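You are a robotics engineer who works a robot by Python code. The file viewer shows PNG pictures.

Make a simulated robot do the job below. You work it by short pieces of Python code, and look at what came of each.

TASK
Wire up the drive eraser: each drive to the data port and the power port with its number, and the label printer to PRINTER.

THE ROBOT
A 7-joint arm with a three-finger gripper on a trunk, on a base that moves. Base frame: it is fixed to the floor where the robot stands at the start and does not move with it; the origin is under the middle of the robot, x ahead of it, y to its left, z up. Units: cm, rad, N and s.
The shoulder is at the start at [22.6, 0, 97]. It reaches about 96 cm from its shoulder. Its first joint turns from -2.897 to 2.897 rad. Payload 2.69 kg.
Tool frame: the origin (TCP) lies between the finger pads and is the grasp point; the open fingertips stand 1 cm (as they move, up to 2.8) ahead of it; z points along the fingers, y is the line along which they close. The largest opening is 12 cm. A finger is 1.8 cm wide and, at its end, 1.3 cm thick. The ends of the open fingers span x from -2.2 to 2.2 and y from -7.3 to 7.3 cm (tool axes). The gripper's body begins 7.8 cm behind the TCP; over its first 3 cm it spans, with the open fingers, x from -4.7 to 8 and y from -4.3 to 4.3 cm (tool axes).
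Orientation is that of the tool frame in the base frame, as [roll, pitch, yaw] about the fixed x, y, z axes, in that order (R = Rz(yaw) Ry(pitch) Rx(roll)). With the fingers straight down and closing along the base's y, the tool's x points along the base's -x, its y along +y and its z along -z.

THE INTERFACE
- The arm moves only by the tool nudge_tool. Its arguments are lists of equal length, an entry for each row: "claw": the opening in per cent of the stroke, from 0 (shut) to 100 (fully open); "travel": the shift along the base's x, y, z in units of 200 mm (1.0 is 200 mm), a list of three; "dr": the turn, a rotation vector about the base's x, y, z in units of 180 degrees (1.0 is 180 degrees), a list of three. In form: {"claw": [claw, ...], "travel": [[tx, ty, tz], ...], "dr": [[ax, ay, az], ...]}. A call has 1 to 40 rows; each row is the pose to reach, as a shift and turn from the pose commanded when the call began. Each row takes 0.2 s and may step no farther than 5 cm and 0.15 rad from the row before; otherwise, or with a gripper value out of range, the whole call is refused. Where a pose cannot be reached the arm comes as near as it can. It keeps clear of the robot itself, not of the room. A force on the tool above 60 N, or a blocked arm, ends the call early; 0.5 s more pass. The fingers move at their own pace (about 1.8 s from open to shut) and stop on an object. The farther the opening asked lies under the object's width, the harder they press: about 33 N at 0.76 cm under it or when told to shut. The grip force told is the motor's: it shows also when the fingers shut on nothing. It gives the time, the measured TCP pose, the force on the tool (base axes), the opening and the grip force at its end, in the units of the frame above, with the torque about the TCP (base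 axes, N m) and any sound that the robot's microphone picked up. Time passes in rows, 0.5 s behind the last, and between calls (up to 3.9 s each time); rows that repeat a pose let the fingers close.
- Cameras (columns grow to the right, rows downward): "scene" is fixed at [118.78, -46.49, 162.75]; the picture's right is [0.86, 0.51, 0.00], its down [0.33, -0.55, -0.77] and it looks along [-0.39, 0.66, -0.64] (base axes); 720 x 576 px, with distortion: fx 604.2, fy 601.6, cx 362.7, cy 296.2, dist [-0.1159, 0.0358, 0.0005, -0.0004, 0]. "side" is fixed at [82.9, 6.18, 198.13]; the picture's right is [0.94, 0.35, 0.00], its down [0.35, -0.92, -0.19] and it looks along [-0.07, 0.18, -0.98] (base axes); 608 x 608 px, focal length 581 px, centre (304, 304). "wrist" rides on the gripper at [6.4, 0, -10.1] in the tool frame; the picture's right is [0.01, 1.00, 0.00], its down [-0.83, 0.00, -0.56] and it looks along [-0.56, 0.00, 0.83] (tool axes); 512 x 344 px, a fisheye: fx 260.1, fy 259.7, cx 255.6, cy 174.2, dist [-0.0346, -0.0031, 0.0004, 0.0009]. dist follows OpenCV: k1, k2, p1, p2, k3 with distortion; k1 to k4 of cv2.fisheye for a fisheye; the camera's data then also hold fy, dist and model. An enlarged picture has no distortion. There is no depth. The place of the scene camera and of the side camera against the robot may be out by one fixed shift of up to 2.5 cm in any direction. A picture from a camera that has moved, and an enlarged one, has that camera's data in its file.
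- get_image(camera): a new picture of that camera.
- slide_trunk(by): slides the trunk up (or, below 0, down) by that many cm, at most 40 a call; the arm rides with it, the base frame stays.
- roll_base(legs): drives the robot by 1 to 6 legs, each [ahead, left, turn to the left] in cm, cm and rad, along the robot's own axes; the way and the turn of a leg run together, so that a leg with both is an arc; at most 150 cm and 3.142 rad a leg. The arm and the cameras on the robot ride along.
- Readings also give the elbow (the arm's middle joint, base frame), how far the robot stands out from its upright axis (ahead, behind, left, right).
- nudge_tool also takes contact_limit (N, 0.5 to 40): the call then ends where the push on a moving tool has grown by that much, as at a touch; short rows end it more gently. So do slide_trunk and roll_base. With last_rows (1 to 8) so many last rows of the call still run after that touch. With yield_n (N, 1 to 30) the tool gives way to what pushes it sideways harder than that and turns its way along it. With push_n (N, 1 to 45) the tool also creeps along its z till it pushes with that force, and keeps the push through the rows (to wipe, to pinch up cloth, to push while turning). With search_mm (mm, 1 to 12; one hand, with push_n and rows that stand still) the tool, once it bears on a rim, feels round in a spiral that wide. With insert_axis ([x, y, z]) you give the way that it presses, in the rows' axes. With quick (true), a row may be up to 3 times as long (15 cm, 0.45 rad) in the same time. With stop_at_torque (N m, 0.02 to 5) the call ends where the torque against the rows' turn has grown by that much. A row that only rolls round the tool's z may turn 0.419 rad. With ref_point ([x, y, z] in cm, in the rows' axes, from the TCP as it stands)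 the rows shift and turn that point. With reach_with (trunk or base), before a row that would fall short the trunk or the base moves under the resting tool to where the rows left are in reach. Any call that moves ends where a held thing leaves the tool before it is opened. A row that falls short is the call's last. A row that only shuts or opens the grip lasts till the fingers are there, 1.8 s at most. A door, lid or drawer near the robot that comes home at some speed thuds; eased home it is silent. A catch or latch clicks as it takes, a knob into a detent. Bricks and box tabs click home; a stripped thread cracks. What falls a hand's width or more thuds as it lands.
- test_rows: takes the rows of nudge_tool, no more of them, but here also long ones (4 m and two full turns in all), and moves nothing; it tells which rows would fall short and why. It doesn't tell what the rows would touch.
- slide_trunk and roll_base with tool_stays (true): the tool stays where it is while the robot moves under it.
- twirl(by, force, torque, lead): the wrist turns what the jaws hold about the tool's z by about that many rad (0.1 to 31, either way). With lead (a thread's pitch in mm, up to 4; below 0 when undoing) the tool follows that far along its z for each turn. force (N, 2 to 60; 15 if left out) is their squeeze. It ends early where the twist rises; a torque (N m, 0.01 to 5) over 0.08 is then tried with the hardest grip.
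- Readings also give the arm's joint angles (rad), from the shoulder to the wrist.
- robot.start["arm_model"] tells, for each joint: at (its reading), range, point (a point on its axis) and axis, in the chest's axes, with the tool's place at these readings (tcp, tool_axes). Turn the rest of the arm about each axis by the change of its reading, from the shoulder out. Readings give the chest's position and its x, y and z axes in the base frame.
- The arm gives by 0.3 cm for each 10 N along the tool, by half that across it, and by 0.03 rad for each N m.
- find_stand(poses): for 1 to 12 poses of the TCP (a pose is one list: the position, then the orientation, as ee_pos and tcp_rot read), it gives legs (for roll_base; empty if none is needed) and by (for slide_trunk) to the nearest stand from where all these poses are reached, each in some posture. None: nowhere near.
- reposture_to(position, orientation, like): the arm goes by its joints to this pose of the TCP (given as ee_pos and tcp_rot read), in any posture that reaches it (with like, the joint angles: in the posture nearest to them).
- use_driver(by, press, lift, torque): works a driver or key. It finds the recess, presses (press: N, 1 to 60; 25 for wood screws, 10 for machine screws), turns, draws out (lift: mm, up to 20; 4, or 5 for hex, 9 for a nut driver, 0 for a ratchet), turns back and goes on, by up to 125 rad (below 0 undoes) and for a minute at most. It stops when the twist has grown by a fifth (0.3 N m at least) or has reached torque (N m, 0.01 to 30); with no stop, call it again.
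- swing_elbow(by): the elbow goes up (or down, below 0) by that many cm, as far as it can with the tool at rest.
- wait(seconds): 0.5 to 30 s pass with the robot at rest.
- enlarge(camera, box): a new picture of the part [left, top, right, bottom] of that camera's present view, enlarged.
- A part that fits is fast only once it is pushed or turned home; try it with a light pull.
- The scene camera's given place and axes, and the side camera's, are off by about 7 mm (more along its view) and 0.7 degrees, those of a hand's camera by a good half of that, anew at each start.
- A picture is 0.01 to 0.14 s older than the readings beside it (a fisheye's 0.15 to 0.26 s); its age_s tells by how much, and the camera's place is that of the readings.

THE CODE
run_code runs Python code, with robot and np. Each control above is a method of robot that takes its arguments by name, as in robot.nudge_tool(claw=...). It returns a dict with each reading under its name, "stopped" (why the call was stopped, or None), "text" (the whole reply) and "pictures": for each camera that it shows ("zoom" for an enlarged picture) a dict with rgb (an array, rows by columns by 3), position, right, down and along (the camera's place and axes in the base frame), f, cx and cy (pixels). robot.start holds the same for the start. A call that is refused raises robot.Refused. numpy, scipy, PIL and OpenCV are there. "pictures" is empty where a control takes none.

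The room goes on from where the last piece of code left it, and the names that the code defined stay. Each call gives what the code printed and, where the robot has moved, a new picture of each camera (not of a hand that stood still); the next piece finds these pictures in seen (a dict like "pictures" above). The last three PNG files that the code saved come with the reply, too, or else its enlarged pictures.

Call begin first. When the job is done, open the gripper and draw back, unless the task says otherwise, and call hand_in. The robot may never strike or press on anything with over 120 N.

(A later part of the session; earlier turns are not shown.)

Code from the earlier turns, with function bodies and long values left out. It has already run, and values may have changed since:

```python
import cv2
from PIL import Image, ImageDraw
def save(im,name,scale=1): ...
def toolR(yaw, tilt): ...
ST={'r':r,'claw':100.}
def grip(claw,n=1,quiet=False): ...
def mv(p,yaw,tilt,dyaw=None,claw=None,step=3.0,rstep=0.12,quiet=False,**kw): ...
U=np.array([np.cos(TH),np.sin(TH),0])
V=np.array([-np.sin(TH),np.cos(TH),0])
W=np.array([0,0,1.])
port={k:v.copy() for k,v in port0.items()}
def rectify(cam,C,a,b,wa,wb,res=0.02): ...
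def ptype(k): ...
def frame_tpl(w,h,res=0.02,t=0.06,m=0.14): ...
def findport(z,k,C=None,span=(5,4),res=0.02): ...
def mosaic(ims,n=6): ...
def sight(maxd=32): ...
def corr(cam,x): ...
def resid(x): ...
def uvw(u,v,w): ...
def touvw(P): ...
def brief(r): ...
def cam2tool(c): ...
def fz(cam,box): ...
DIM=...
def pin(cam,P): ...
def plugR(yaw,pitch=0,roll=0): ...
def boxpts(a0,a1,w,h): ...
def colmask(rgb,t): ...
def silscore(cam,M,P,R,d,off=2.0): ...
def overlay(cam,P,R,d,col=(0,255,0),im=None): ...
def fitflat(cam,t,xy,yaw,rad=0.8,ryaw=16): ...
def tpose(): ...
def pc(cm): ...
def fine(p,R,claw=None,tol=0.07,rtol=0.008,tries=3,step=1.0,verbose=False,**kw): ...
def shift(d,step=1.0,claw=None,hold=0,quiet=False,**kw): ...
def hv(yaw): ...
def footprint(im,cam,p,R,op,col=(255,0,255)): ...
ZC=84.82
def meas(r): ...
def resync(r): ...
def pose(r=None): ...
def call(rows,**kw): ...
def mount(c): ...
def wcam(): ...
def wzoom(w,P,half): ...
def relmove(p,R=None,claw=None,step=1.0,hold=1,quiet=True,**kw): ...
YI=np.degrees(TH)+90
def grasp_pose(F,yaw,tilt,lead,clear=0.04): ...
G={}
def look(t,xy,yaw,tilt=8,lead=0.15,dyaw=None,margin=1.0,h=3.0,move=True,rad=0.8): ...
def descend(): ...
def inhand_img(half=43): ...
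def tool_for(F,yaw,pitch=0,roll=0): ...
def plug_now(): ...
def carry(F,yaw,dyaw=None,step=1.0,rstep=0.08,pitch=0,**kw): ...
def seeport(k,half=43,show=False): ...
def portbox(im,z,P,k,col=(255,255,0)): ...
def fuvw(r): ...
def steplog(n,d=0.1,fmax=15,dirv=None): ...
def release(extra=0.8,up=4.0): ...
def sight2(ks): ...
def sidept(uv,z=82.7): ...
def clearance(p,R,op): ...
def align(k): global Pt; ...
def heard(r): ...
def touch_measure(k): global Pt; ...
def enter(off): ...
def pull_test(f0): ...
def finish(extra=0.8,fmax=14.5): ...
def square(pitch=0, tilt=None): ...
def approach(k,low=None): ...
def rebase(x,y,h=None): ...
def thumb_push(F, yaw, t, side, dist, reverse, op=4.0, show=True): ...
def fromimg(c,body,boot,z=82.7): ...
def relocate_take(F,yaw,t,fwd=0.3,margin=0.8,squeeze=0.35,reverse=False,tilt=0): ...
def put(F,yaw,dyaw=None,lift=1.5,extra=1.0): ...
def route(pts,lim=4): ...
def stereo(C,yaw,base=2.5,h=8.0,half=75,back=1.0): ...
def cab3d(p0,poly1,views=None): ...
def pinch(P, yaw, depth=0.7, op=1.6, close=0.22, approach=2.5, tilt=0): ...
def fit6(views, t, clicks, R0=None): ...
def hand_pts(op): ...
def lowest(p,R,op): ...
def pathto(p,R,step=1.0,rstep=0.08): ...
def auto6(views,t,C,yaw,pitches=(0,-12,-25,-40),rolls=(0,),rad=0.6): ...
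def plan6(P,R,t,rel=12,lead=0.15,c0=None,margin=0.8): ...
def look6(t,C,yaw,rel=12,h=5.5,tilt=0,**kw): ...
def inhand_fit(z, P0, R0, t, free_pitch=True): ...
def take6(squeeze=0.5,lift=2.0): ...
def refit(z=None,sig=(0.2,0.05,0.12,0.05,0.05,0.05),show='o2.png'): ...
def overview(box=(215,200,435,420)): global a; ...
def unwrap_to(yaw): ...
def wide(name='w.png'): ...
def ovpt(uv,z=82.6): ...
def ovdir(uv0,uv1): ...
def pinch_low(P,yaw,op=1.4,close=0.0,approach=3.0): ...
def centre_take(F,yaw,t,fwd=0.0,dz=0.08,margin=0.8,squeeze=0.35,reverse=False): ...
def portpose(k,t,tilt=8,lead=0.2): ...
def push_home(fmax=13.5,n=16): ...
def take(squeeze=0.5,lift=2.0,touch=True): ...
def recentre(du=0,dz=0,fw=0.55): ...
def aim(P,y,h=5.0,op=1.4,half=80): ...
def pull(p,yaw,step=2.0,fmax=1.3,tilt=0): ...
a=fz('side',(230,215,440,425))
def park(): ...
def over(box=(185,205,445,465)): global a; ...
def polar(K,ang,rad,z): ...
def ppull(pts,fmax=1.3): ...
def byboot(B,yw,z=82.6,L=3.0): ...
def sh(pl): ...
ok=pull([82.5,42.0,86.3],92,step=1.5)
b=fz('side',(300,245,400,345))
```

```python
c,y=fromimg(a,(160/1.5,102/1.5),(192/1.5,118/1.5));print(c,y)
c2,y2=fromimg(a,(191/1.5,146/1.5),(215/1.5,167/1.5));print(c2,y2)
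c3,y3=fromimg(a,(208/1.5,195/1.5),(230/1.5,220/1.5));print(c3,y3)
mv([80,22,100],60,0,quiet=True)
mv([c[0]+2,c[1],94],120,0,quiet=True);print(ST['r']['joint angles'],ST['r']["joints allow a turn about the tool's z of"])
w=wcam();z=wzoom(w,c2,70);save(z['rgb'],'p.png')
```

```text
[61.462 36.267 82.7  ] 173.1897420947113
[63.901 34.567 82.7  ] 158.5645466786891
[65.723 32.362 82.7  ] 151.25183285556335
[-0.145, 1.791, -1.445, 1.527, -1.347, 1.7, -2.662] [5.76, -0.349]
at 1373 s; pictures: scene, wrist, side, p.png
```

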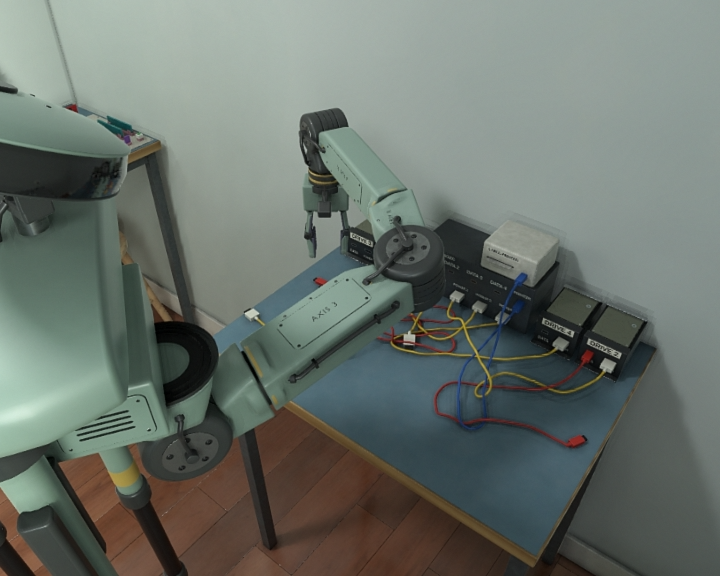

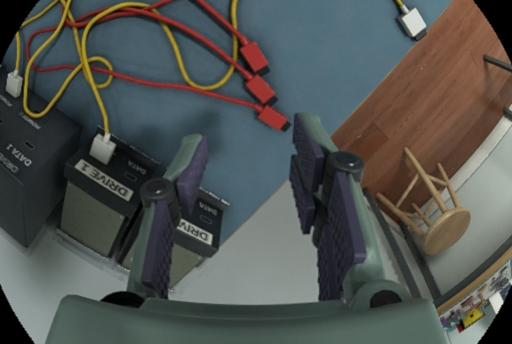

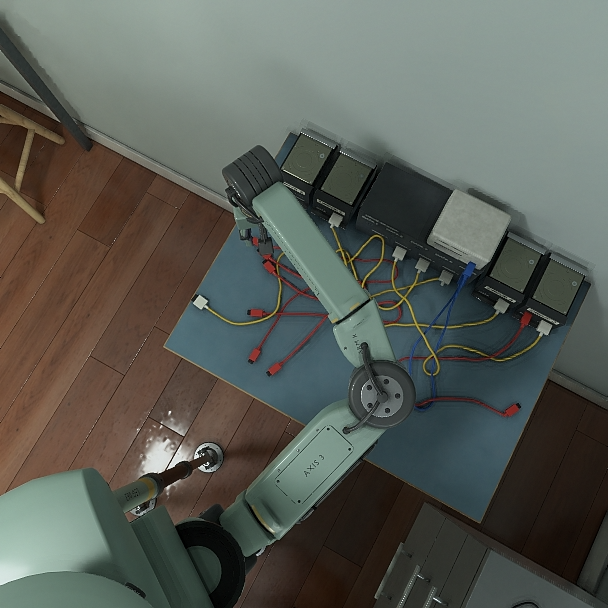

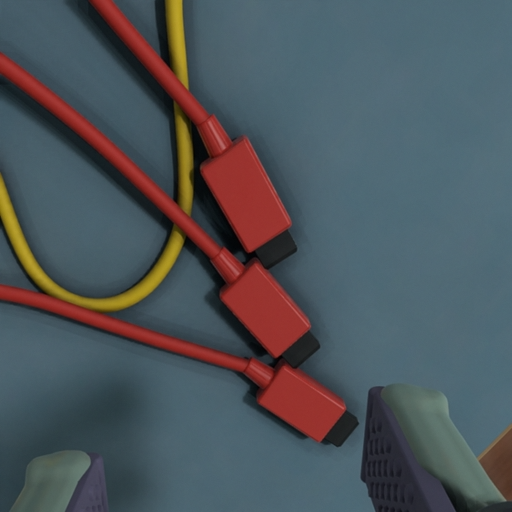

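```python
def peek(t,c,y,reverse=False,h=4.0,rad=0.8):
    ty=y+(180 if reverse else 0)
    mv([c[0],c[1],ZC+h+4],ty,0,dyaw=unwrap_to(ty),claw=pc(5),quiet=True)
    mv(np.r_[c[:2]+hv(np.radians(ty))[:2]*-0.5,ZC+h],ty,0,quiet=True);grip(pc(5),3,True)
    w=wcam();z=wzoom(w,np.r_[c[:2],82.4],62)
    F,yw,s=fitflat(z,t,c[:2],np.radians(y),rad=rad);print('plug',F,'%.1f %.2f'%(np.degrees(yw),s),np.round(ST['r']['joint angles'],2))
    G.update(z=z,F=F,yaw=yw,t=t);return F,yw
def showfoot(F,yw,t,fwd,margin,reverse):
    d=DIM[t];p=F-hv(yw)*(d['L']/2-fwd);p[2]=ZC
    im=overlay(G['z'],F,plugR(yw),d);footprint(im,G['z'],p,toolR(yw+(np.pi if reverse else 0),0),d['w']+margin);save(im,'o.png')
F,yw=peek('R',c,y,True,rad=0.5);showfoot(F,yw,'R',1.1,0.6,True)
```

```text
plug [60.341 36.52  82.31 ] 173.7 0.72 [-0.2   1.87 -1.65  1.55 -1.27  1.5  -0.43]
at 1379 s; pictures: scene, wrist, side, o.png
```

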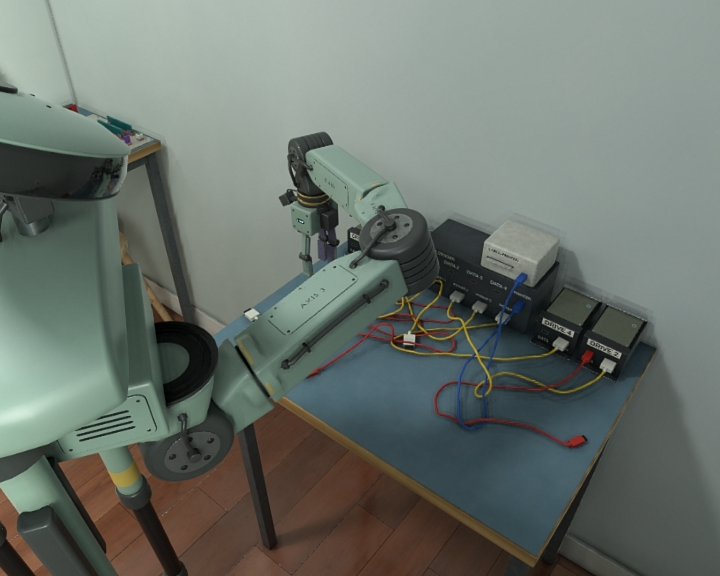

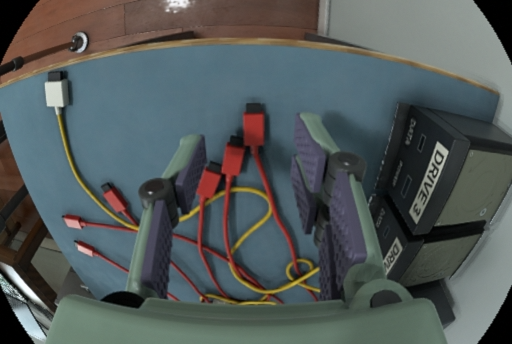

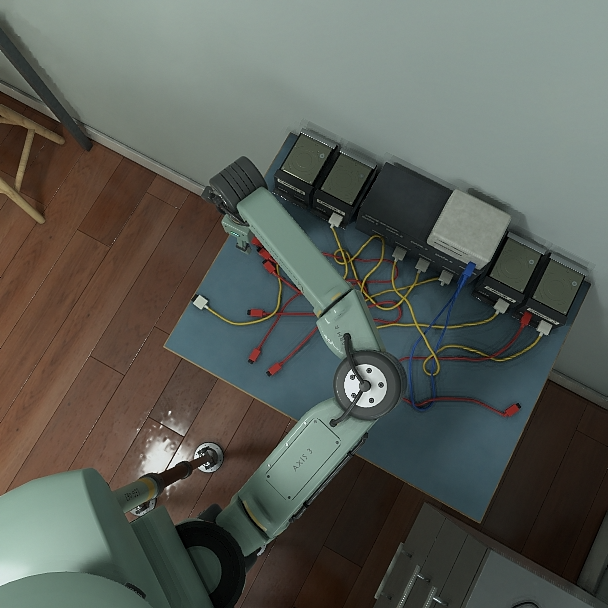

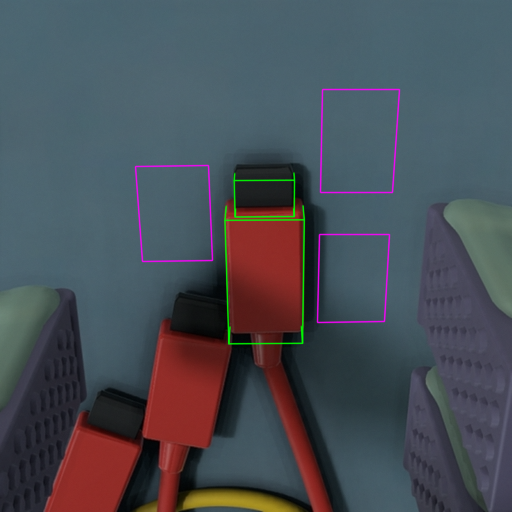

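```python
ok=centre_take(F,yw,'R',fwd=0.95,dz=0.06,margin=0.6,squeeze=0.45,reverse=True);print(ok)
if ok:
    shift([0,0,1.2],step=0.4,quiet=True)
    ok=ppull([([56.3,38.0,83.4],170),([59.0,41.5,83.2],105)],fmax=1.5)
    put(np.array([59.2,41.8,0]),103,lift=0.05,extra=0.7)
    shift([0,0,3],quiet=True)
    c=np.array([59.5,40.6,82.4])
    mv([60,37,92],100,0,dyaw=unwrap_to(100),quiet=True)
    look('R',c,103,tilt=3,lead=0.15,margin=0.7,rad=1.2)
```

```text
t 1382.9 p [60.48 36.59 84.89] yaw -6.4 tilt -0.2 F [0.1, 0.1, -0.9] M [0.0, 0.01, 0.01] w 1.94 0.1 q [-0.22  1.82 -1.7   1.55 -1.32  1.44 -0.42] 
t 1384.7 p [60.48 36.59 84.89] yaw -6.4 tilt -0.2 F [-0.18, -0.25, 0.0] M [0.03, -0.04, 0.01] w 1.42 16.1 q [-0.22  1.82 -1.7   1.55 -1.32  1.44 -0.42] 
True
   [56.3 38.1 83.5] [ 0.1  -0.15 -0.5 ]
   [59.2 41.4 83.1] [ 0.35  0.19 -0.16]
t 1394.8 p [59.2  41.63 85.07] yaw -77.0 tilt -0.3 F [0.5, 1.5, 0.3] M [-0.02, -0.01, 0.06] w 1.42 15.8 q [-0.35  1.85 -1.81  1.31 -1.24  1.42  0.68] 
t 1395.6 p [59.19 41.64 85.05] yaw -77.4 tilt -0.2 F [0.9, -0.9, -0.1] M [-0.01, 0.02, 0.04] w 1.42 16.2 q [-0.35  1.85 -1.81  1.31 -1.24  1.42  0.68] 
plug [58.097 41.904 82.31 ] yaw 132.9 score 0.74 q [-0.24  1.72 -1.54  1.47 -1.46  1.58 -2.35]
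at 1406 s; pictures: scene, wrist, side, o.png
```

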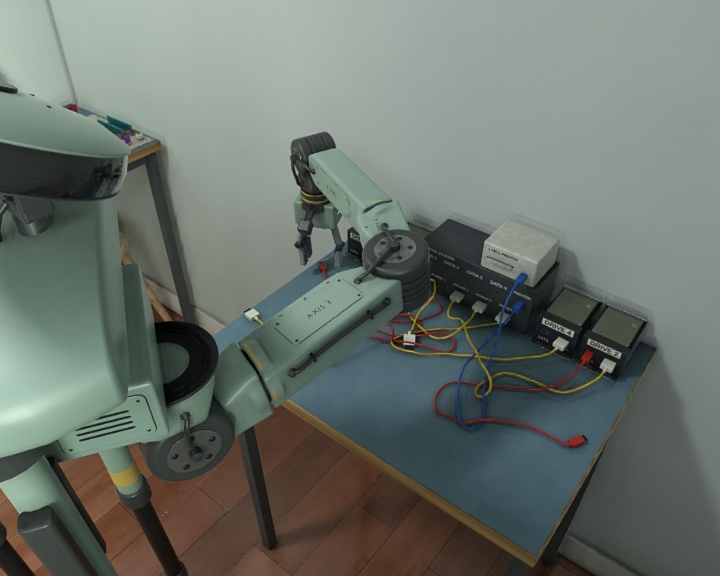

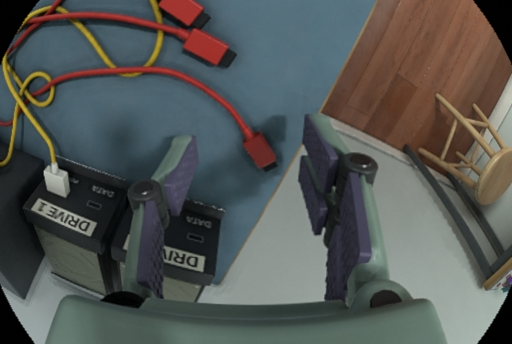

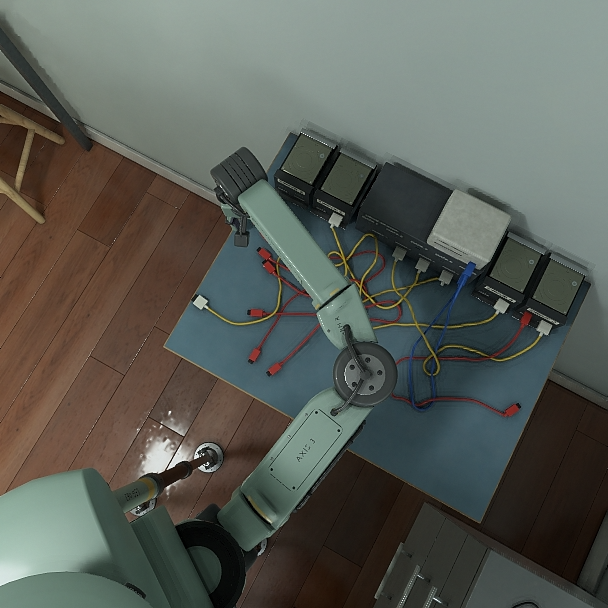

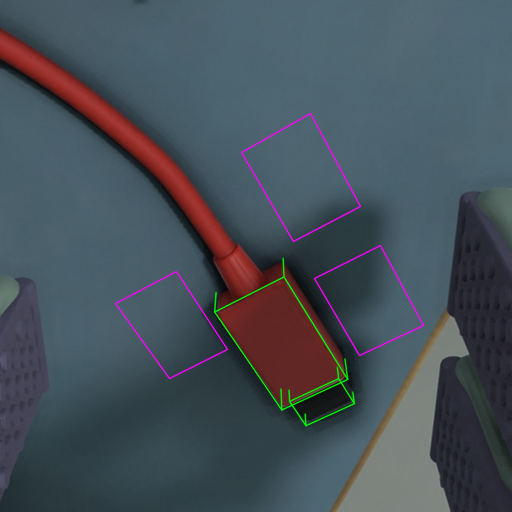

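```python
ok=take();square(0)
if ok:
    ok=route([(port['d3D']-V*5-U*1.5+W*0.5,105),(port['d3D']-V*2.8,YI)],lim=3)
    if ok:print(approach('d3D'))
```

```text
second look [ 0.018 -0.058  0.   ] 1.0 0.77
t 1411.6 p [59.67 40.05 85.05] yaw 132.9 tilt 3.3 F [0.1, 0.7, 0.3] M [-0.04, -0.02, -0.01] w 2.11 0.1 q [-0.25  1.67 -1.55  1.44 -1.49  1.55 -2.9 ] 
touch-down 2 dz -0.06 [0.1, 0.4, 2.2]
t 1416.3 p [59.69 40.16 84.98] yaw 132.9 tilt 3.2 F [-0.92, -0.49, 2.16] M [-0.07, 0.08, -0.02] w 1.37 19.1 q [-0.25  1.66 -1.56  1.44 -1.5   1.54 -2.89] 
in hand [-2.321 -0.057  2.759] yaw off -0.8 score 0.75
t 1417.7 p [59.68 40.22 86.86] yaw 132.8 tilt 3.3 F [0.2, -1.4, -0.4] M [0.01, -0.01, 0.0] w 1.37 19.1 q [-0.26  1.69 -1.54  1.43 -1.48  1.57 -2.9 ] 
t 1419.5 p [60.83 41.36 87.85] yaw 104.8 tilt 2.8 F [0.5, 0.3, -0.7] M [-0.02, 0.01, -0.02] w 1.37 19.1 q [-0.26  1.72 -1.55  1.38 -1.46  1.58 -2.45] 
t 1420.9 p [61.48 43.36 87.52] yaw 82.1 tilt 3.0 F [0.2, -0.3, -0.4] M [-0.02, -0.03, 0.02] w 1.37 19.3 q [-0.3   1.72 -1.58  1.3  -1.46  1.58 -2.11] 
port d3D seen at [55.272 56.806 85.049] diff [0.302 0.    0.251] score 0.85 (1.04, 0.92)
t 1424.3 p [62.1  45.49 86.78] yaw 82.1 tilt 3.0 F [-0.2, -1.8, -0.6] M [-0.05, -0.03, 0.0] w 1.37 19.3 q [-0.33  1.71 -1.59  1.2  -1.48  1.57 -2.18] STOP: stopped in row 7: the force on the tool changed by as much as was asked; the commanded pose now lies on the row's line, as far along as the tool got
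touch: tip [55.222 56.816 84.23 ] port-tip [-0.263  0.     0.711] port-stored [-0.011  0.01   0.143] score 0.74 F [-0.205 -0.766 -0.14 ]
t 1428.1 p [61.92 45.31 87.47] yaw 82.1 tilt 3.0 F [-0.4, 0.1, -0.6] M [0.0, -0.03, 0.02] w 1.37 19.0 q [-0.33  1.72 -1.59  1.2  -1.47  1.58 -2.18] STOP: stopped in row 3: the force on the tool changed by as much as was asked; the commanded pose now lies on the row's line, as far along as the tool got
gap [ 0.102 -0.849 -0.056] F [ 0.634  0.16  -0.05 ]
True
at 1429 s; pictures: scene, wrist, side, o.png
```

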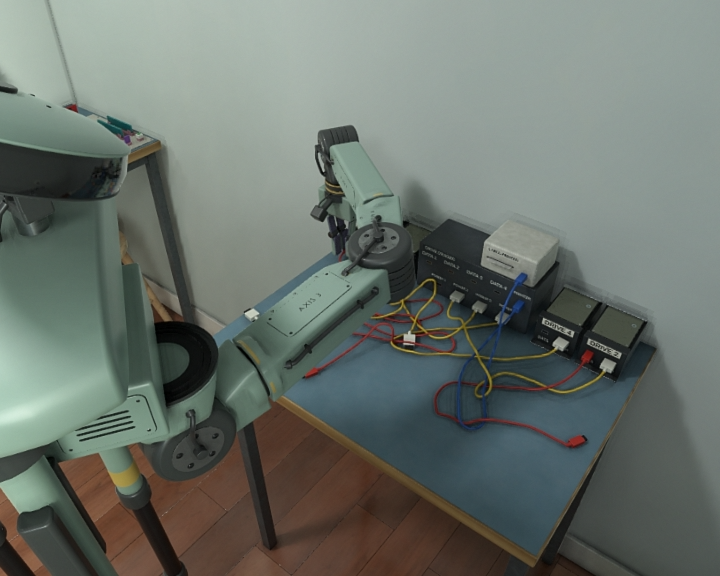

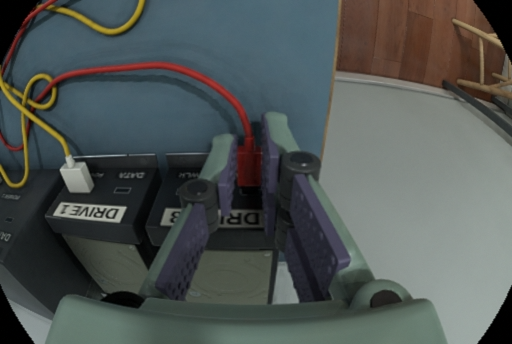

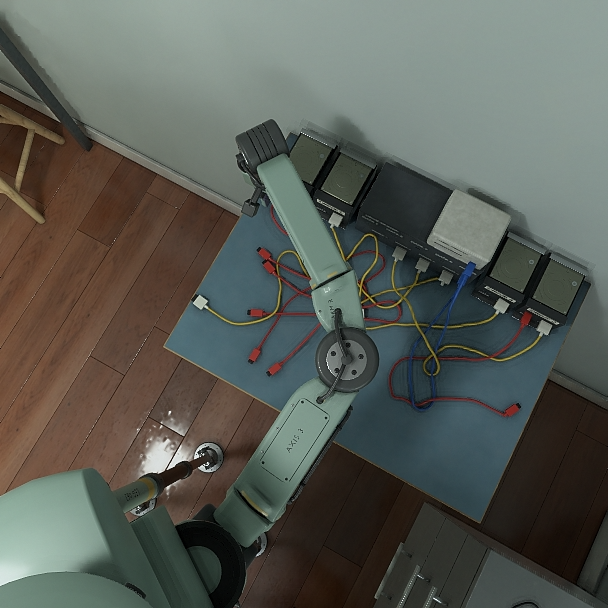

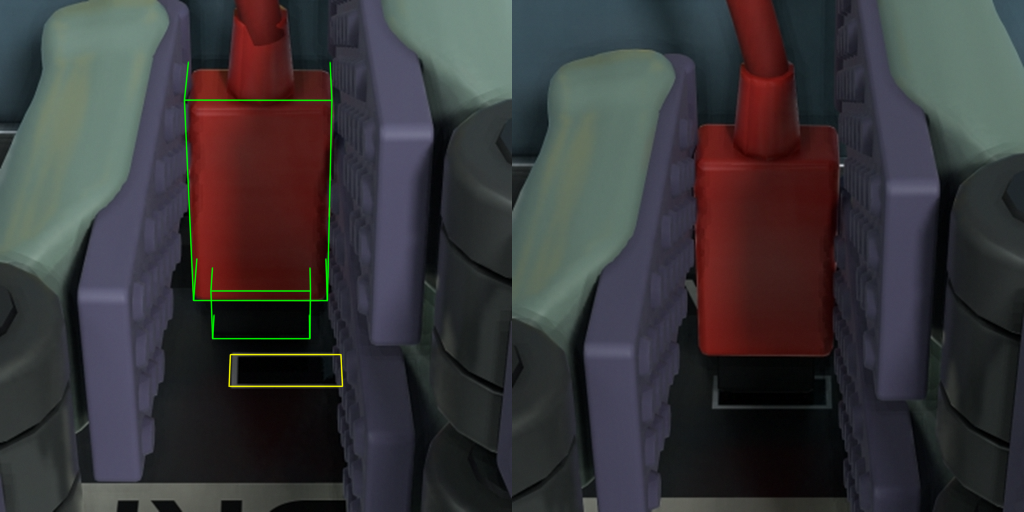

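```python
g=recentre(-0.08,0.03,fw=0.6)
if g[1]>-0.58:print(finish(extra=0.6,fmax=14))
```

```text
t 1431.3 p [61.9  45.52 87.49] yaw 82.2 tilt 2.6 F [0.3, -0.5, -0.6] M [0.01, 0.0, 0.04] w 1.37 19.2 q [-0.34  1.72 -1.59  1.18 -1.46  1.58 -2.19] STOP: stopped in row 6: the force on the tool changed by as much as was asked; the commanded pose now lies on the row's line, as far along as the tool got
gap [-0.004 -0.609 -0.076] F [-0.581  0.322 -0.17 ]
at 1432 s; pictures: scene, wrist, side, o.png
```

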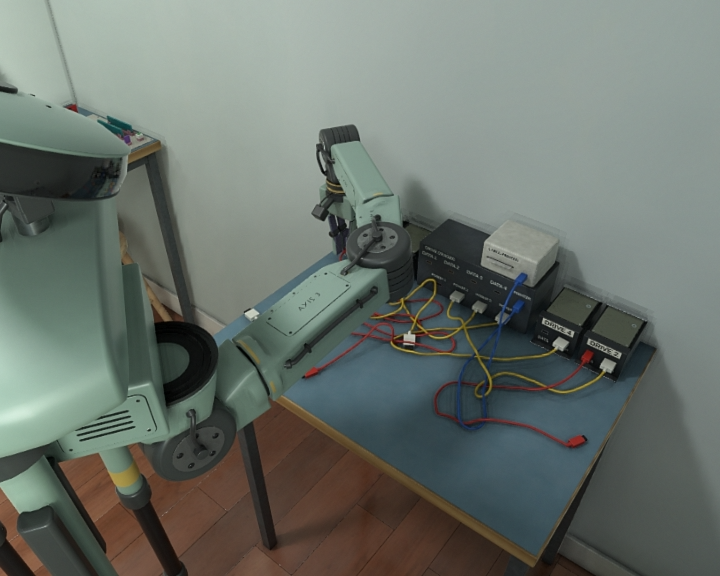

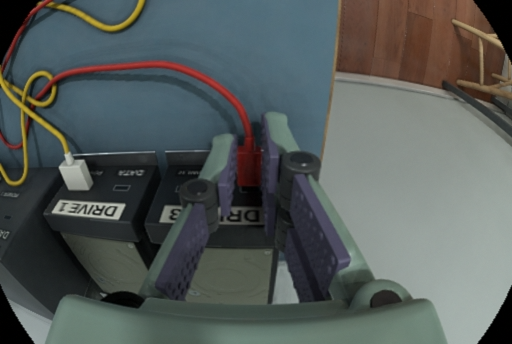

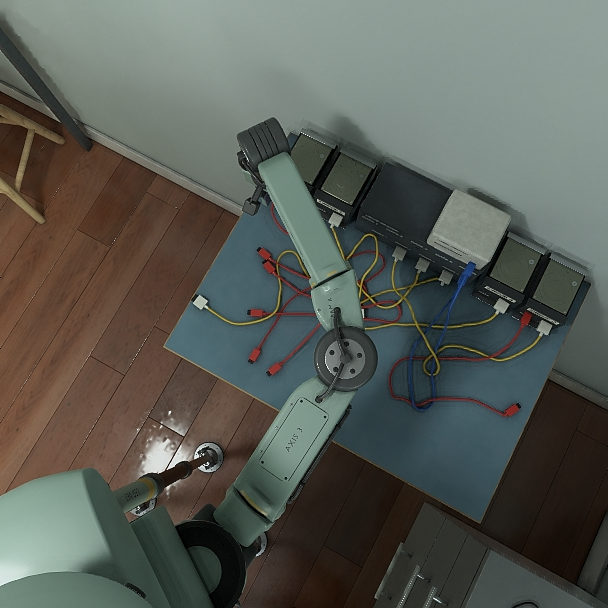

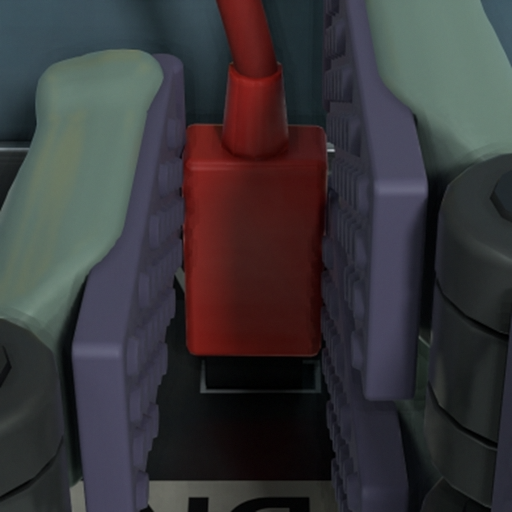

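```python
print(finish(extra=0.6,fmax=14))
```

```text
0 gap [ 0.01  -0.643 -0.103] F [-0.048 -3.38  -0.13 ] 1.37 19.3 []
  1 gap [-0.008 -0.606 -0.093] F [ 0.955 -5.763  0.17 ] 1.37 18.7 []
  2 gap [-0.042 -0.454 -0.088] F [ 1.355 -7.019  0.55 ] 1.37 19.0 []
  3 gap [-0.04  -0.365 -0.12 ] F [ 1.732 -9.259 -0.22 ] 1.37 18.9 []
  4 gap [-0.027 -0.272 -0.107] F [  2.575 -11.008  -1.28 ] 1.44 19.0 []
  5 gap [ 0.082 -0.091 -0.135] F [ 1.033 -9.246  0.11 ] 1.44 18.2 ['heard: snap']
  6 gap [ 0.001 -0.016 -0.02 ] F [  1.7   -11.889   0.57 ] 1.44 19.3 []
  7 gap [ 0.013 -0.017 -0.029] F [  2.322 -14.366  -1.35 ] 1.44 18.6 []
pull [-4.333  3.65  -2.61 ] gap [ 0.026 -0.008 -0.021] []
t 1443.8 p [61.95 45.34 91.65] yaw 82.3 tilt 3.1 F [0.4, -0.2, -0.2] M [0.03, 0.04, 0.02] w 2.06 0.0 q [-0.34  1.78 -1.55  1.16 -1.43  1.63 -2.2 ] 
True
at 1444 s; pictures: scene, wrist, side, o.png
```

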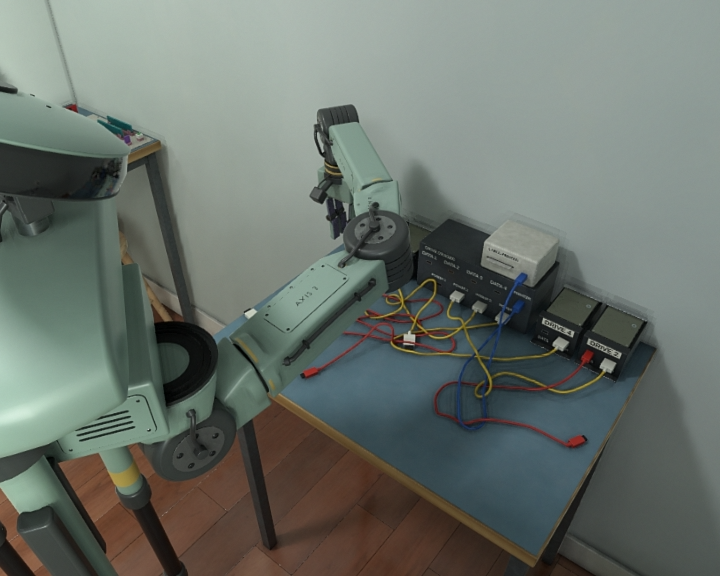

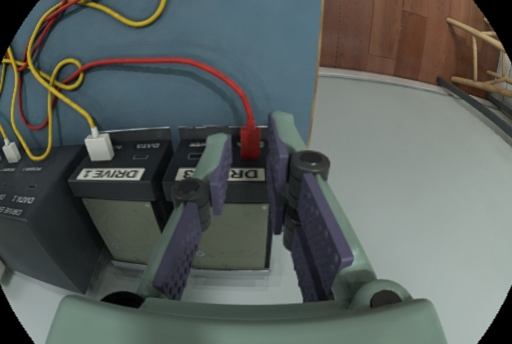

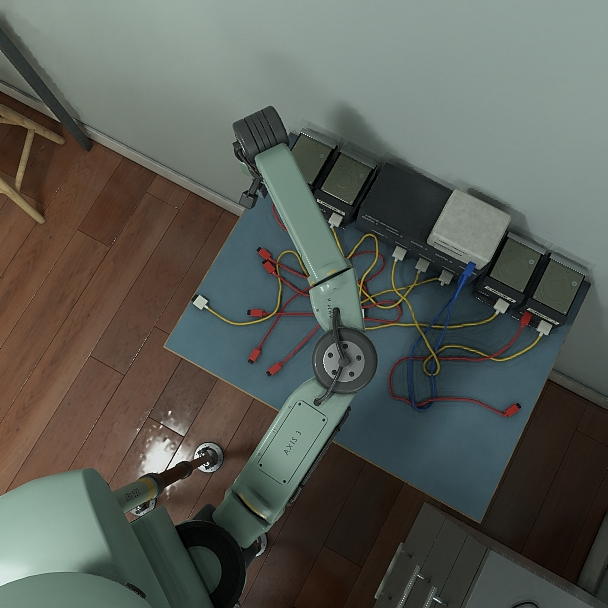

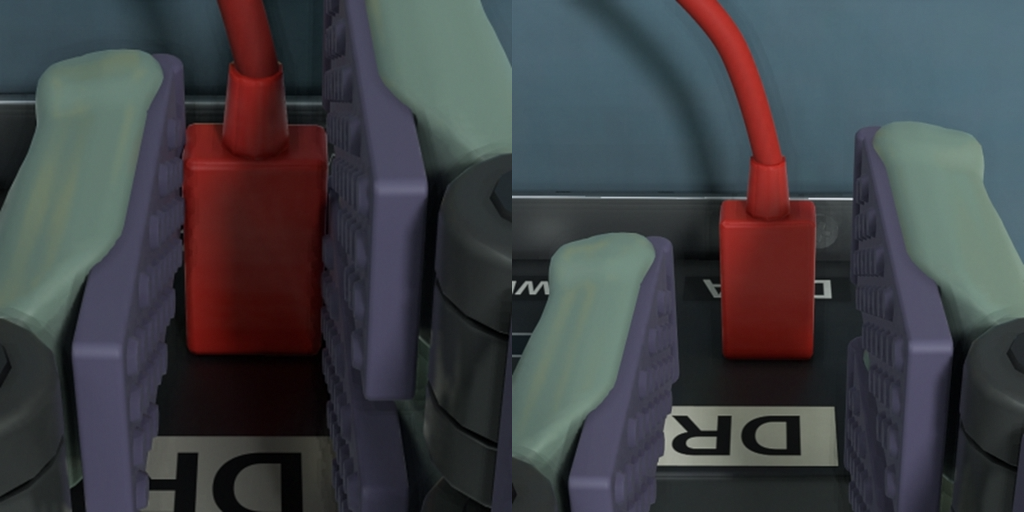

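```python
shift(-V*6+W*4,step=1.5,quiet=True)
over((215,195,455,435))
b=fz('scene',(375,270,465,360));save(b['rgb'],'b.png',1.2)
```

```text
at 1450 s; pictures: scene, wrist, side, ov.png, b.png
```

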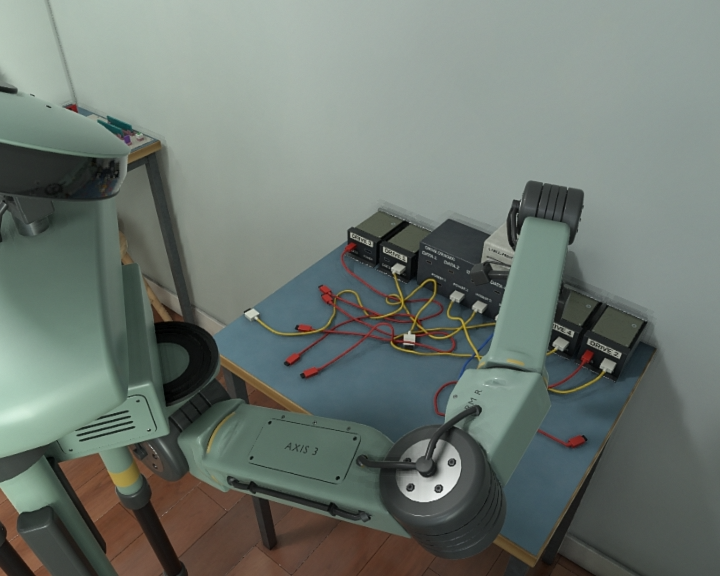

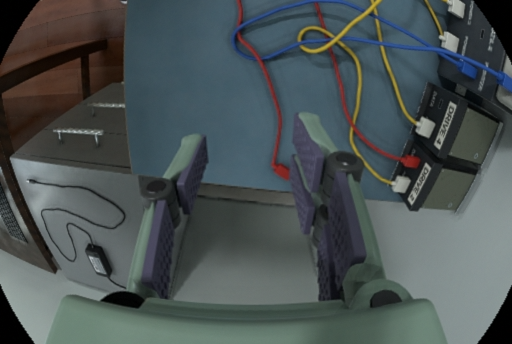

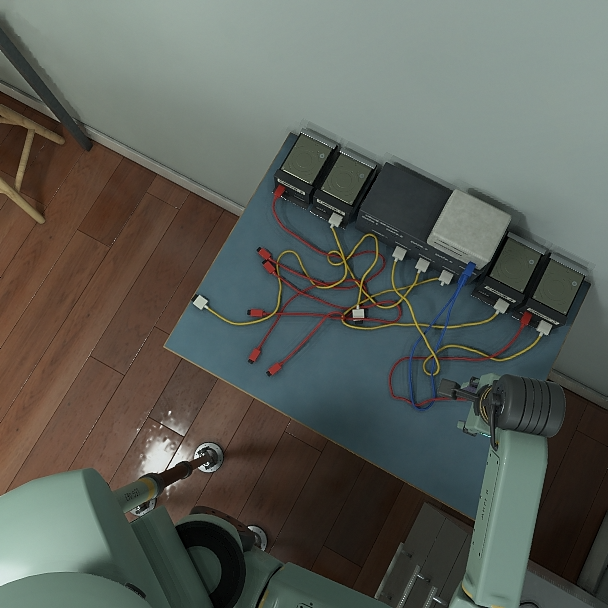

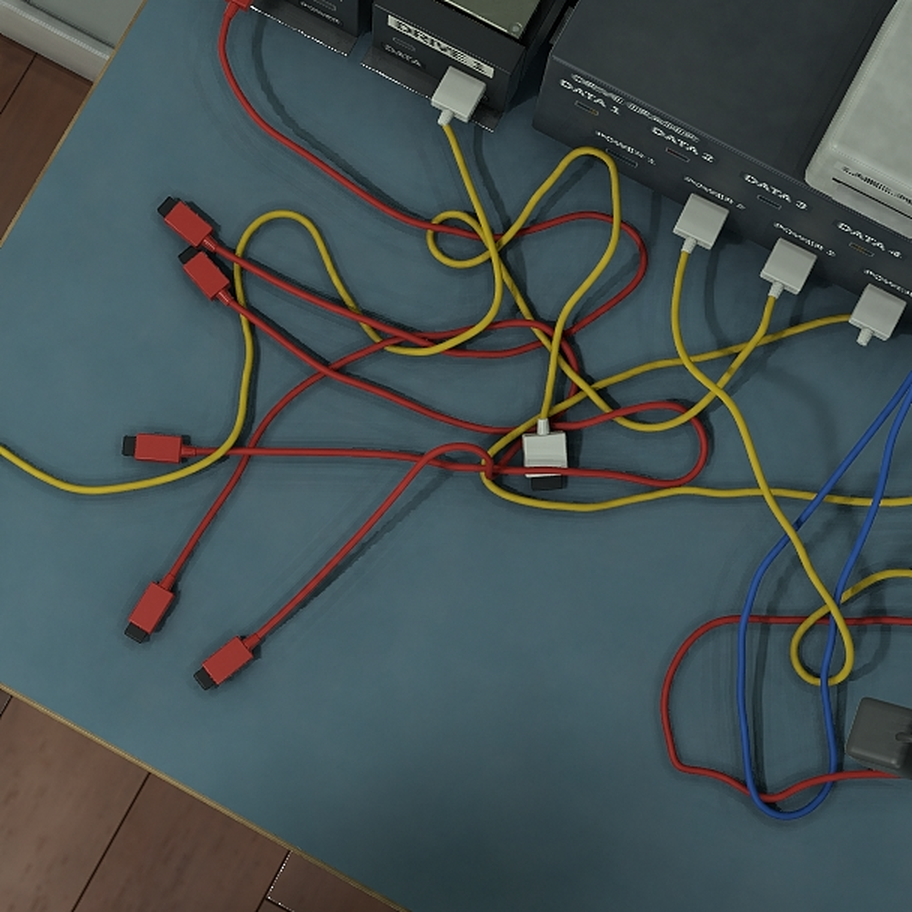

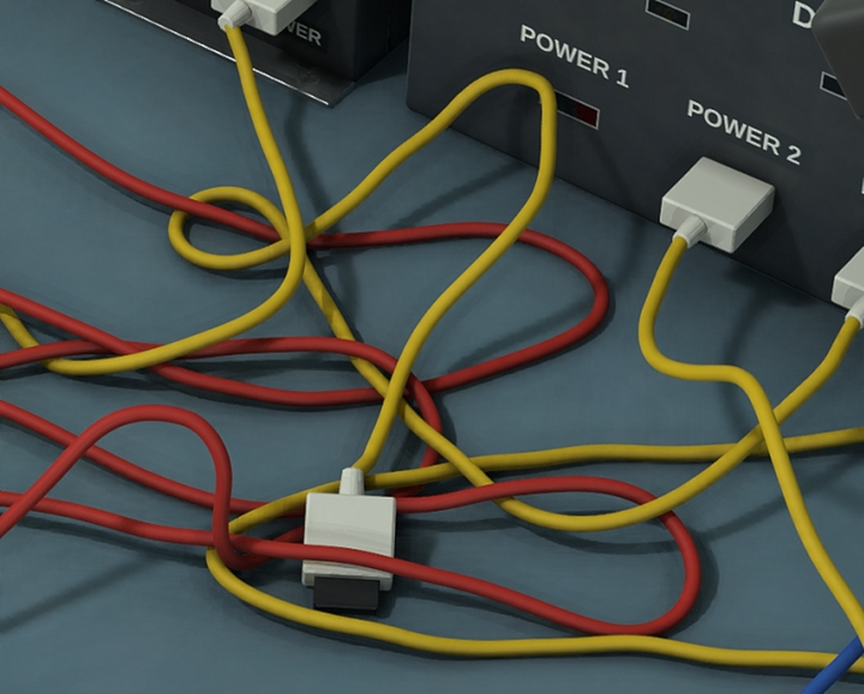

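```python
polyb=[(368,465),(385,420),(403,370),(425,325),(470,280),(515,235),(543,185),(548,120)]
Q=[cab3d((q[0]/1.5,q[1]/1.5),np.array(polyb)/1.2,views=(a,b)) for q in((547,400),(552,360),(558,328),(572,300),(598,268),(615,235))]
for q in Q:print(q)
P=(Q[1]+Q[2])/2;y=np.degrees(np.arctan2(*(Q[3]-Q[0])[1::-1]));print(P,y)
mv([P[0],P[1]-3,98],y,0,dyaw=unwrap_to(y),claw=pc(2.4),quiet=True)
mv([P[0],P[1],P[2]+5.0],y,0,quiet=True);grip(pc(2.4),3,True)
def dots(P):
    w=wcam();z=wzoom(w,P,60);p,R=pose();im=z['rgb'].copy()
    for dx in(-2,-1,0,1,2):
        q=pin(z,np.r_[p[:2],P[2]]+R[:,0]*dx)[0];cv2.circle(im,(int(q[0]),int(q[1])),3,(0,255,0),-1)
    save(im,'p.png');G['z']=z
dots(P)
```

```text
[84.938 32.024 82.896]
[84.476 34.163 82.849]
[84.194 35.855 83.061]
[84.374 37.385 83.669]
[85.062 39.258 84.518]
[85.289 41.026 85.282]
[84.335 35.009 82.955] 96.00491531204645
at 1455 s; pictures: scene, wrist, side, p.png
```

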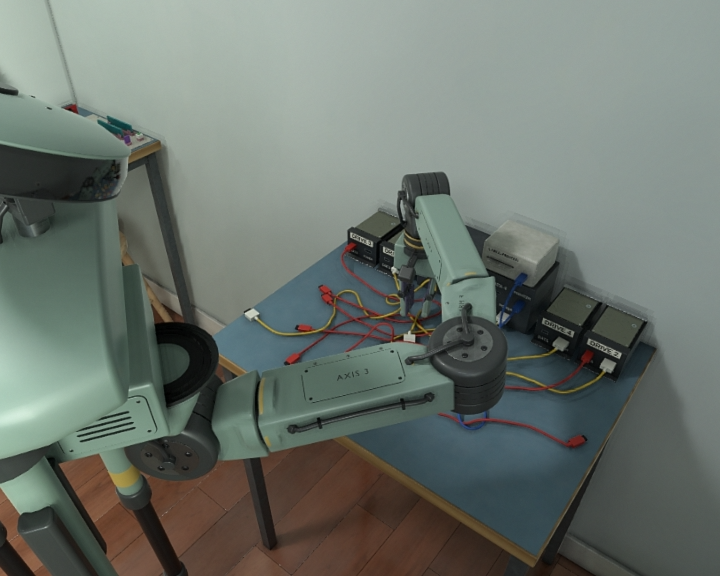

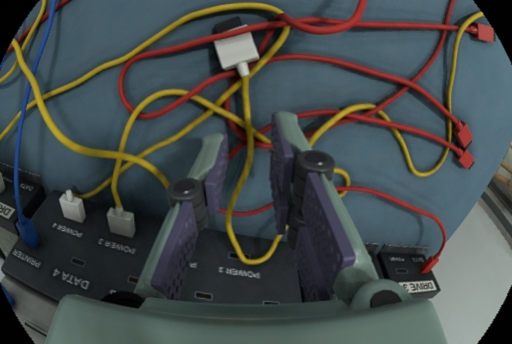

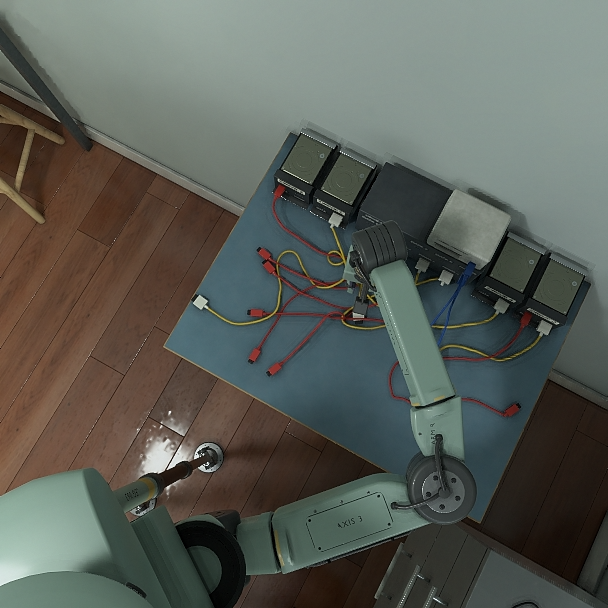

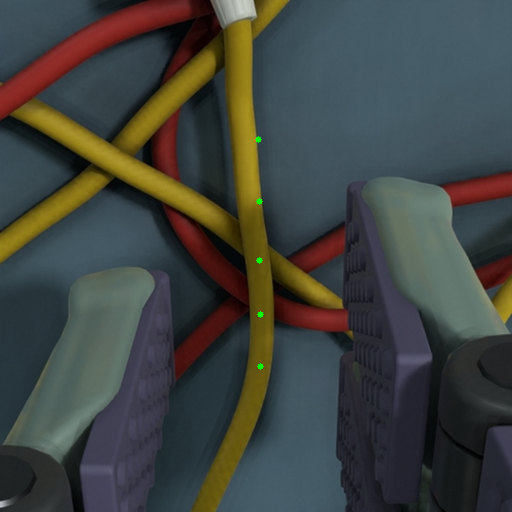

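```python
P=(Q[3]+Q[4])/2;y=73
mv([P[0],P[1],P[2]+4.2],y,0,quiet=True);grip(pc(2.4),2,True);dots(P);im0=np.array(Image.open('p.png'))
ok=pinch(P,y,depth=1.15,op=1.6,close=0.0,approach=1.5)
ims=[im0,inhand_img(60)['rgb']];save(np.hstack(ims),'p.png')
if ST['r']['gripper_width']>0.12:
    p,R=pose();ok=pull(p+[0,1.5,1.2],y,step=2)
    ok=pull(p+[0,1.5,6.5],y,step=2.7)
    wide()
```

```text
t 1460.1 p [84.79 38.32 85.75] yaw 72.9 tilt 0.1 F [-0.8, 0.8, -0.1] M [0.02, 0.0, -0.01] w 1.63 0.2 q [ 0.22  1.68 -1.54  1.55 -1.46  1.61 -2.22] 
t 1461.7 p [84.8  38.33 85.75] yaw 72.9 tilt -0.4 F [-0.12, -0.05, -0.01] M [-0.03, -0.01, -0.04] w 0.19 32.1 q [ 0.22  1.68 -1.54  1.54 -1.45  1.61 -2.22] 
   [84.7 39.9 87. ] [-0.02 -0.52 -0.37]
   [84.6 39.8 89.6] [ 0.02 -0.29 -0.19]
   [84.8 39.8 92.2] [-0.41 -0.12 -0.02]
at 1470 s; pictures: scene, wrist, side, p.png, w.png
```

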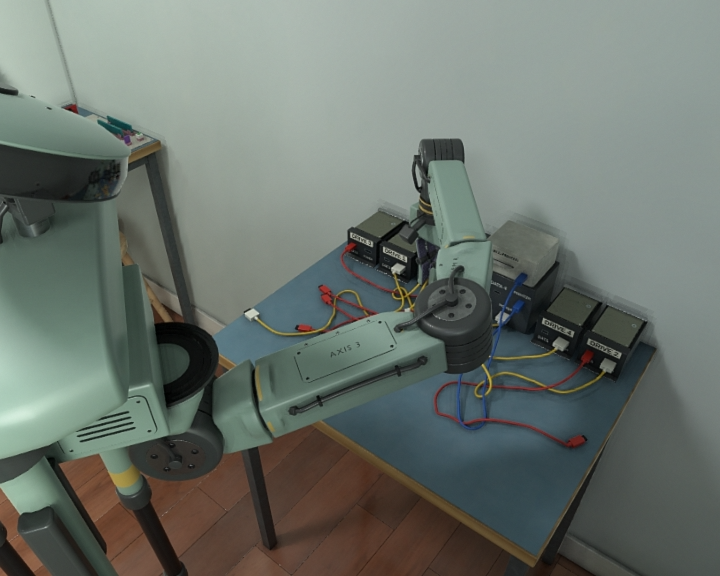

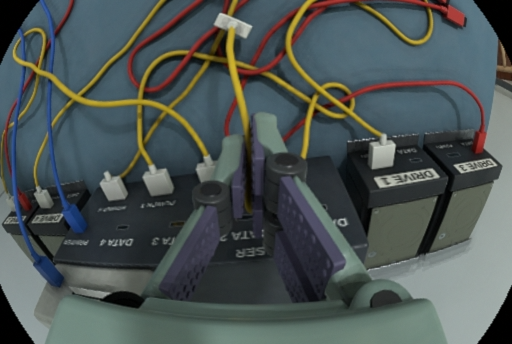

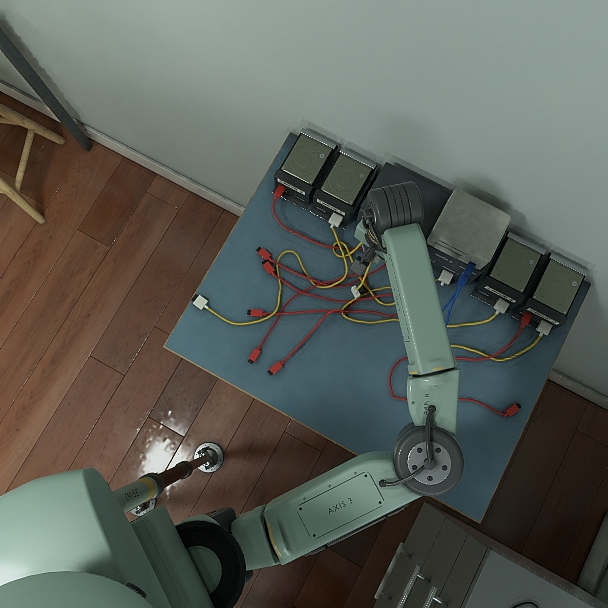

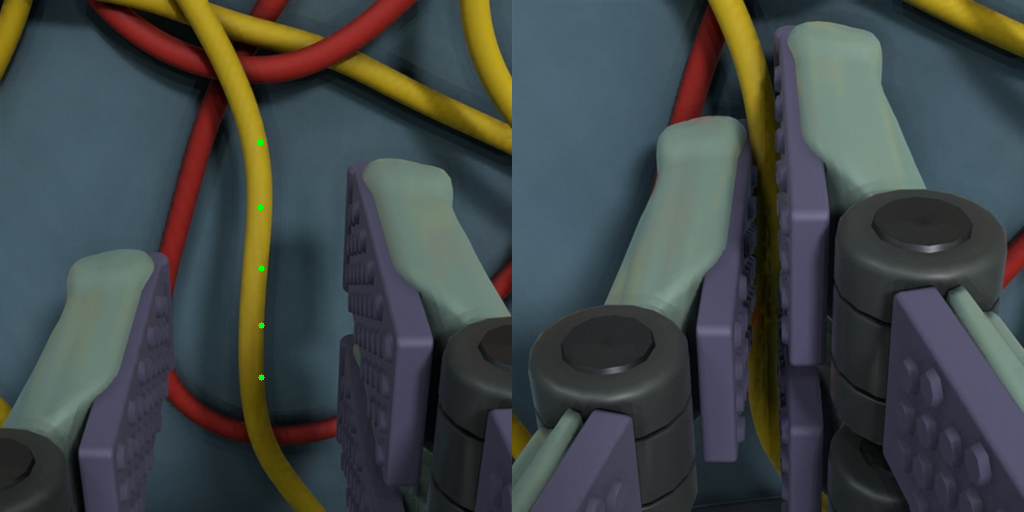

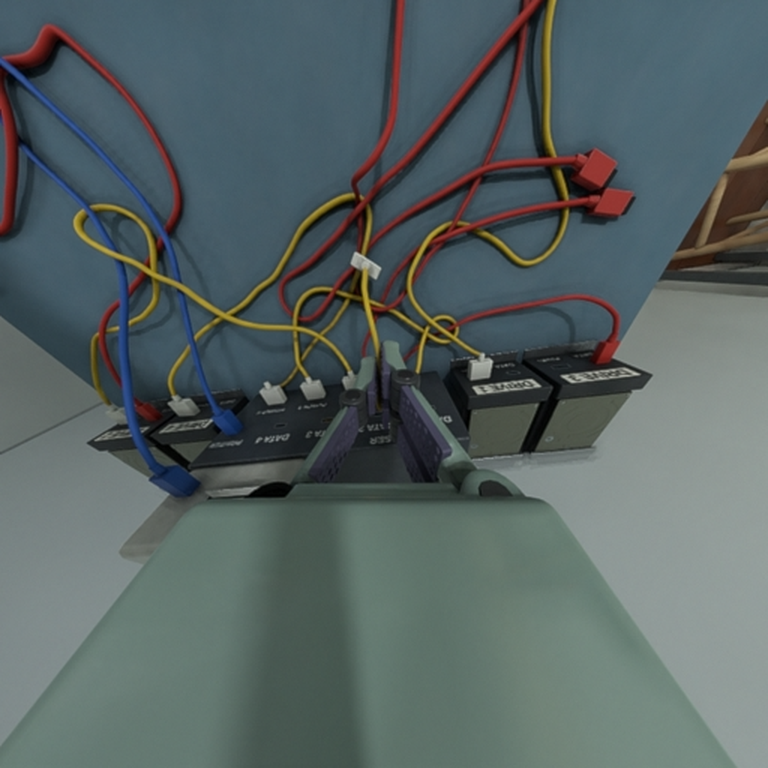

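```python
ok=pull([85.5,36,93.3],90,step=4)
ok=pull([86,26.5,92.0],103,step=3.3)
ims=[wzoom(wcam(),np.array([87.5,20,85]),70)['rgb']]
r=mv([86,26.5,90.0],103,0,step=0.4,contact_limit=3,quiet=True)
ims.append(wzoom(wcam(),np.array([87.5,20,84]),70)['rgb'])
r=mv([85.5,28.5,87.8],103,0,step=0.4,contact_limit=3,quiet=True)
ims.append(wzoom(wcam(),np.array([87.5,20,83]),70)['rgb']);save(np.hstack(ims),'s.png');wide()
```

```text
[85.  38.  92.7] [-0.03 -0.09  0.14]
   [85.6 36.  93.3] [-0.4 -0.3 -0.4]
   [85.8 32.8 93. ] [-0.21 -0.18 -0.32]
   [85.8 29.6 92.5] [-0.43  0.31  0.03]
   [85.9 26.4 92. ] [-0.43  0.1  -0.2 ]
at 1488 s; pictures: scene, wrist, side, s.png, w.png
```

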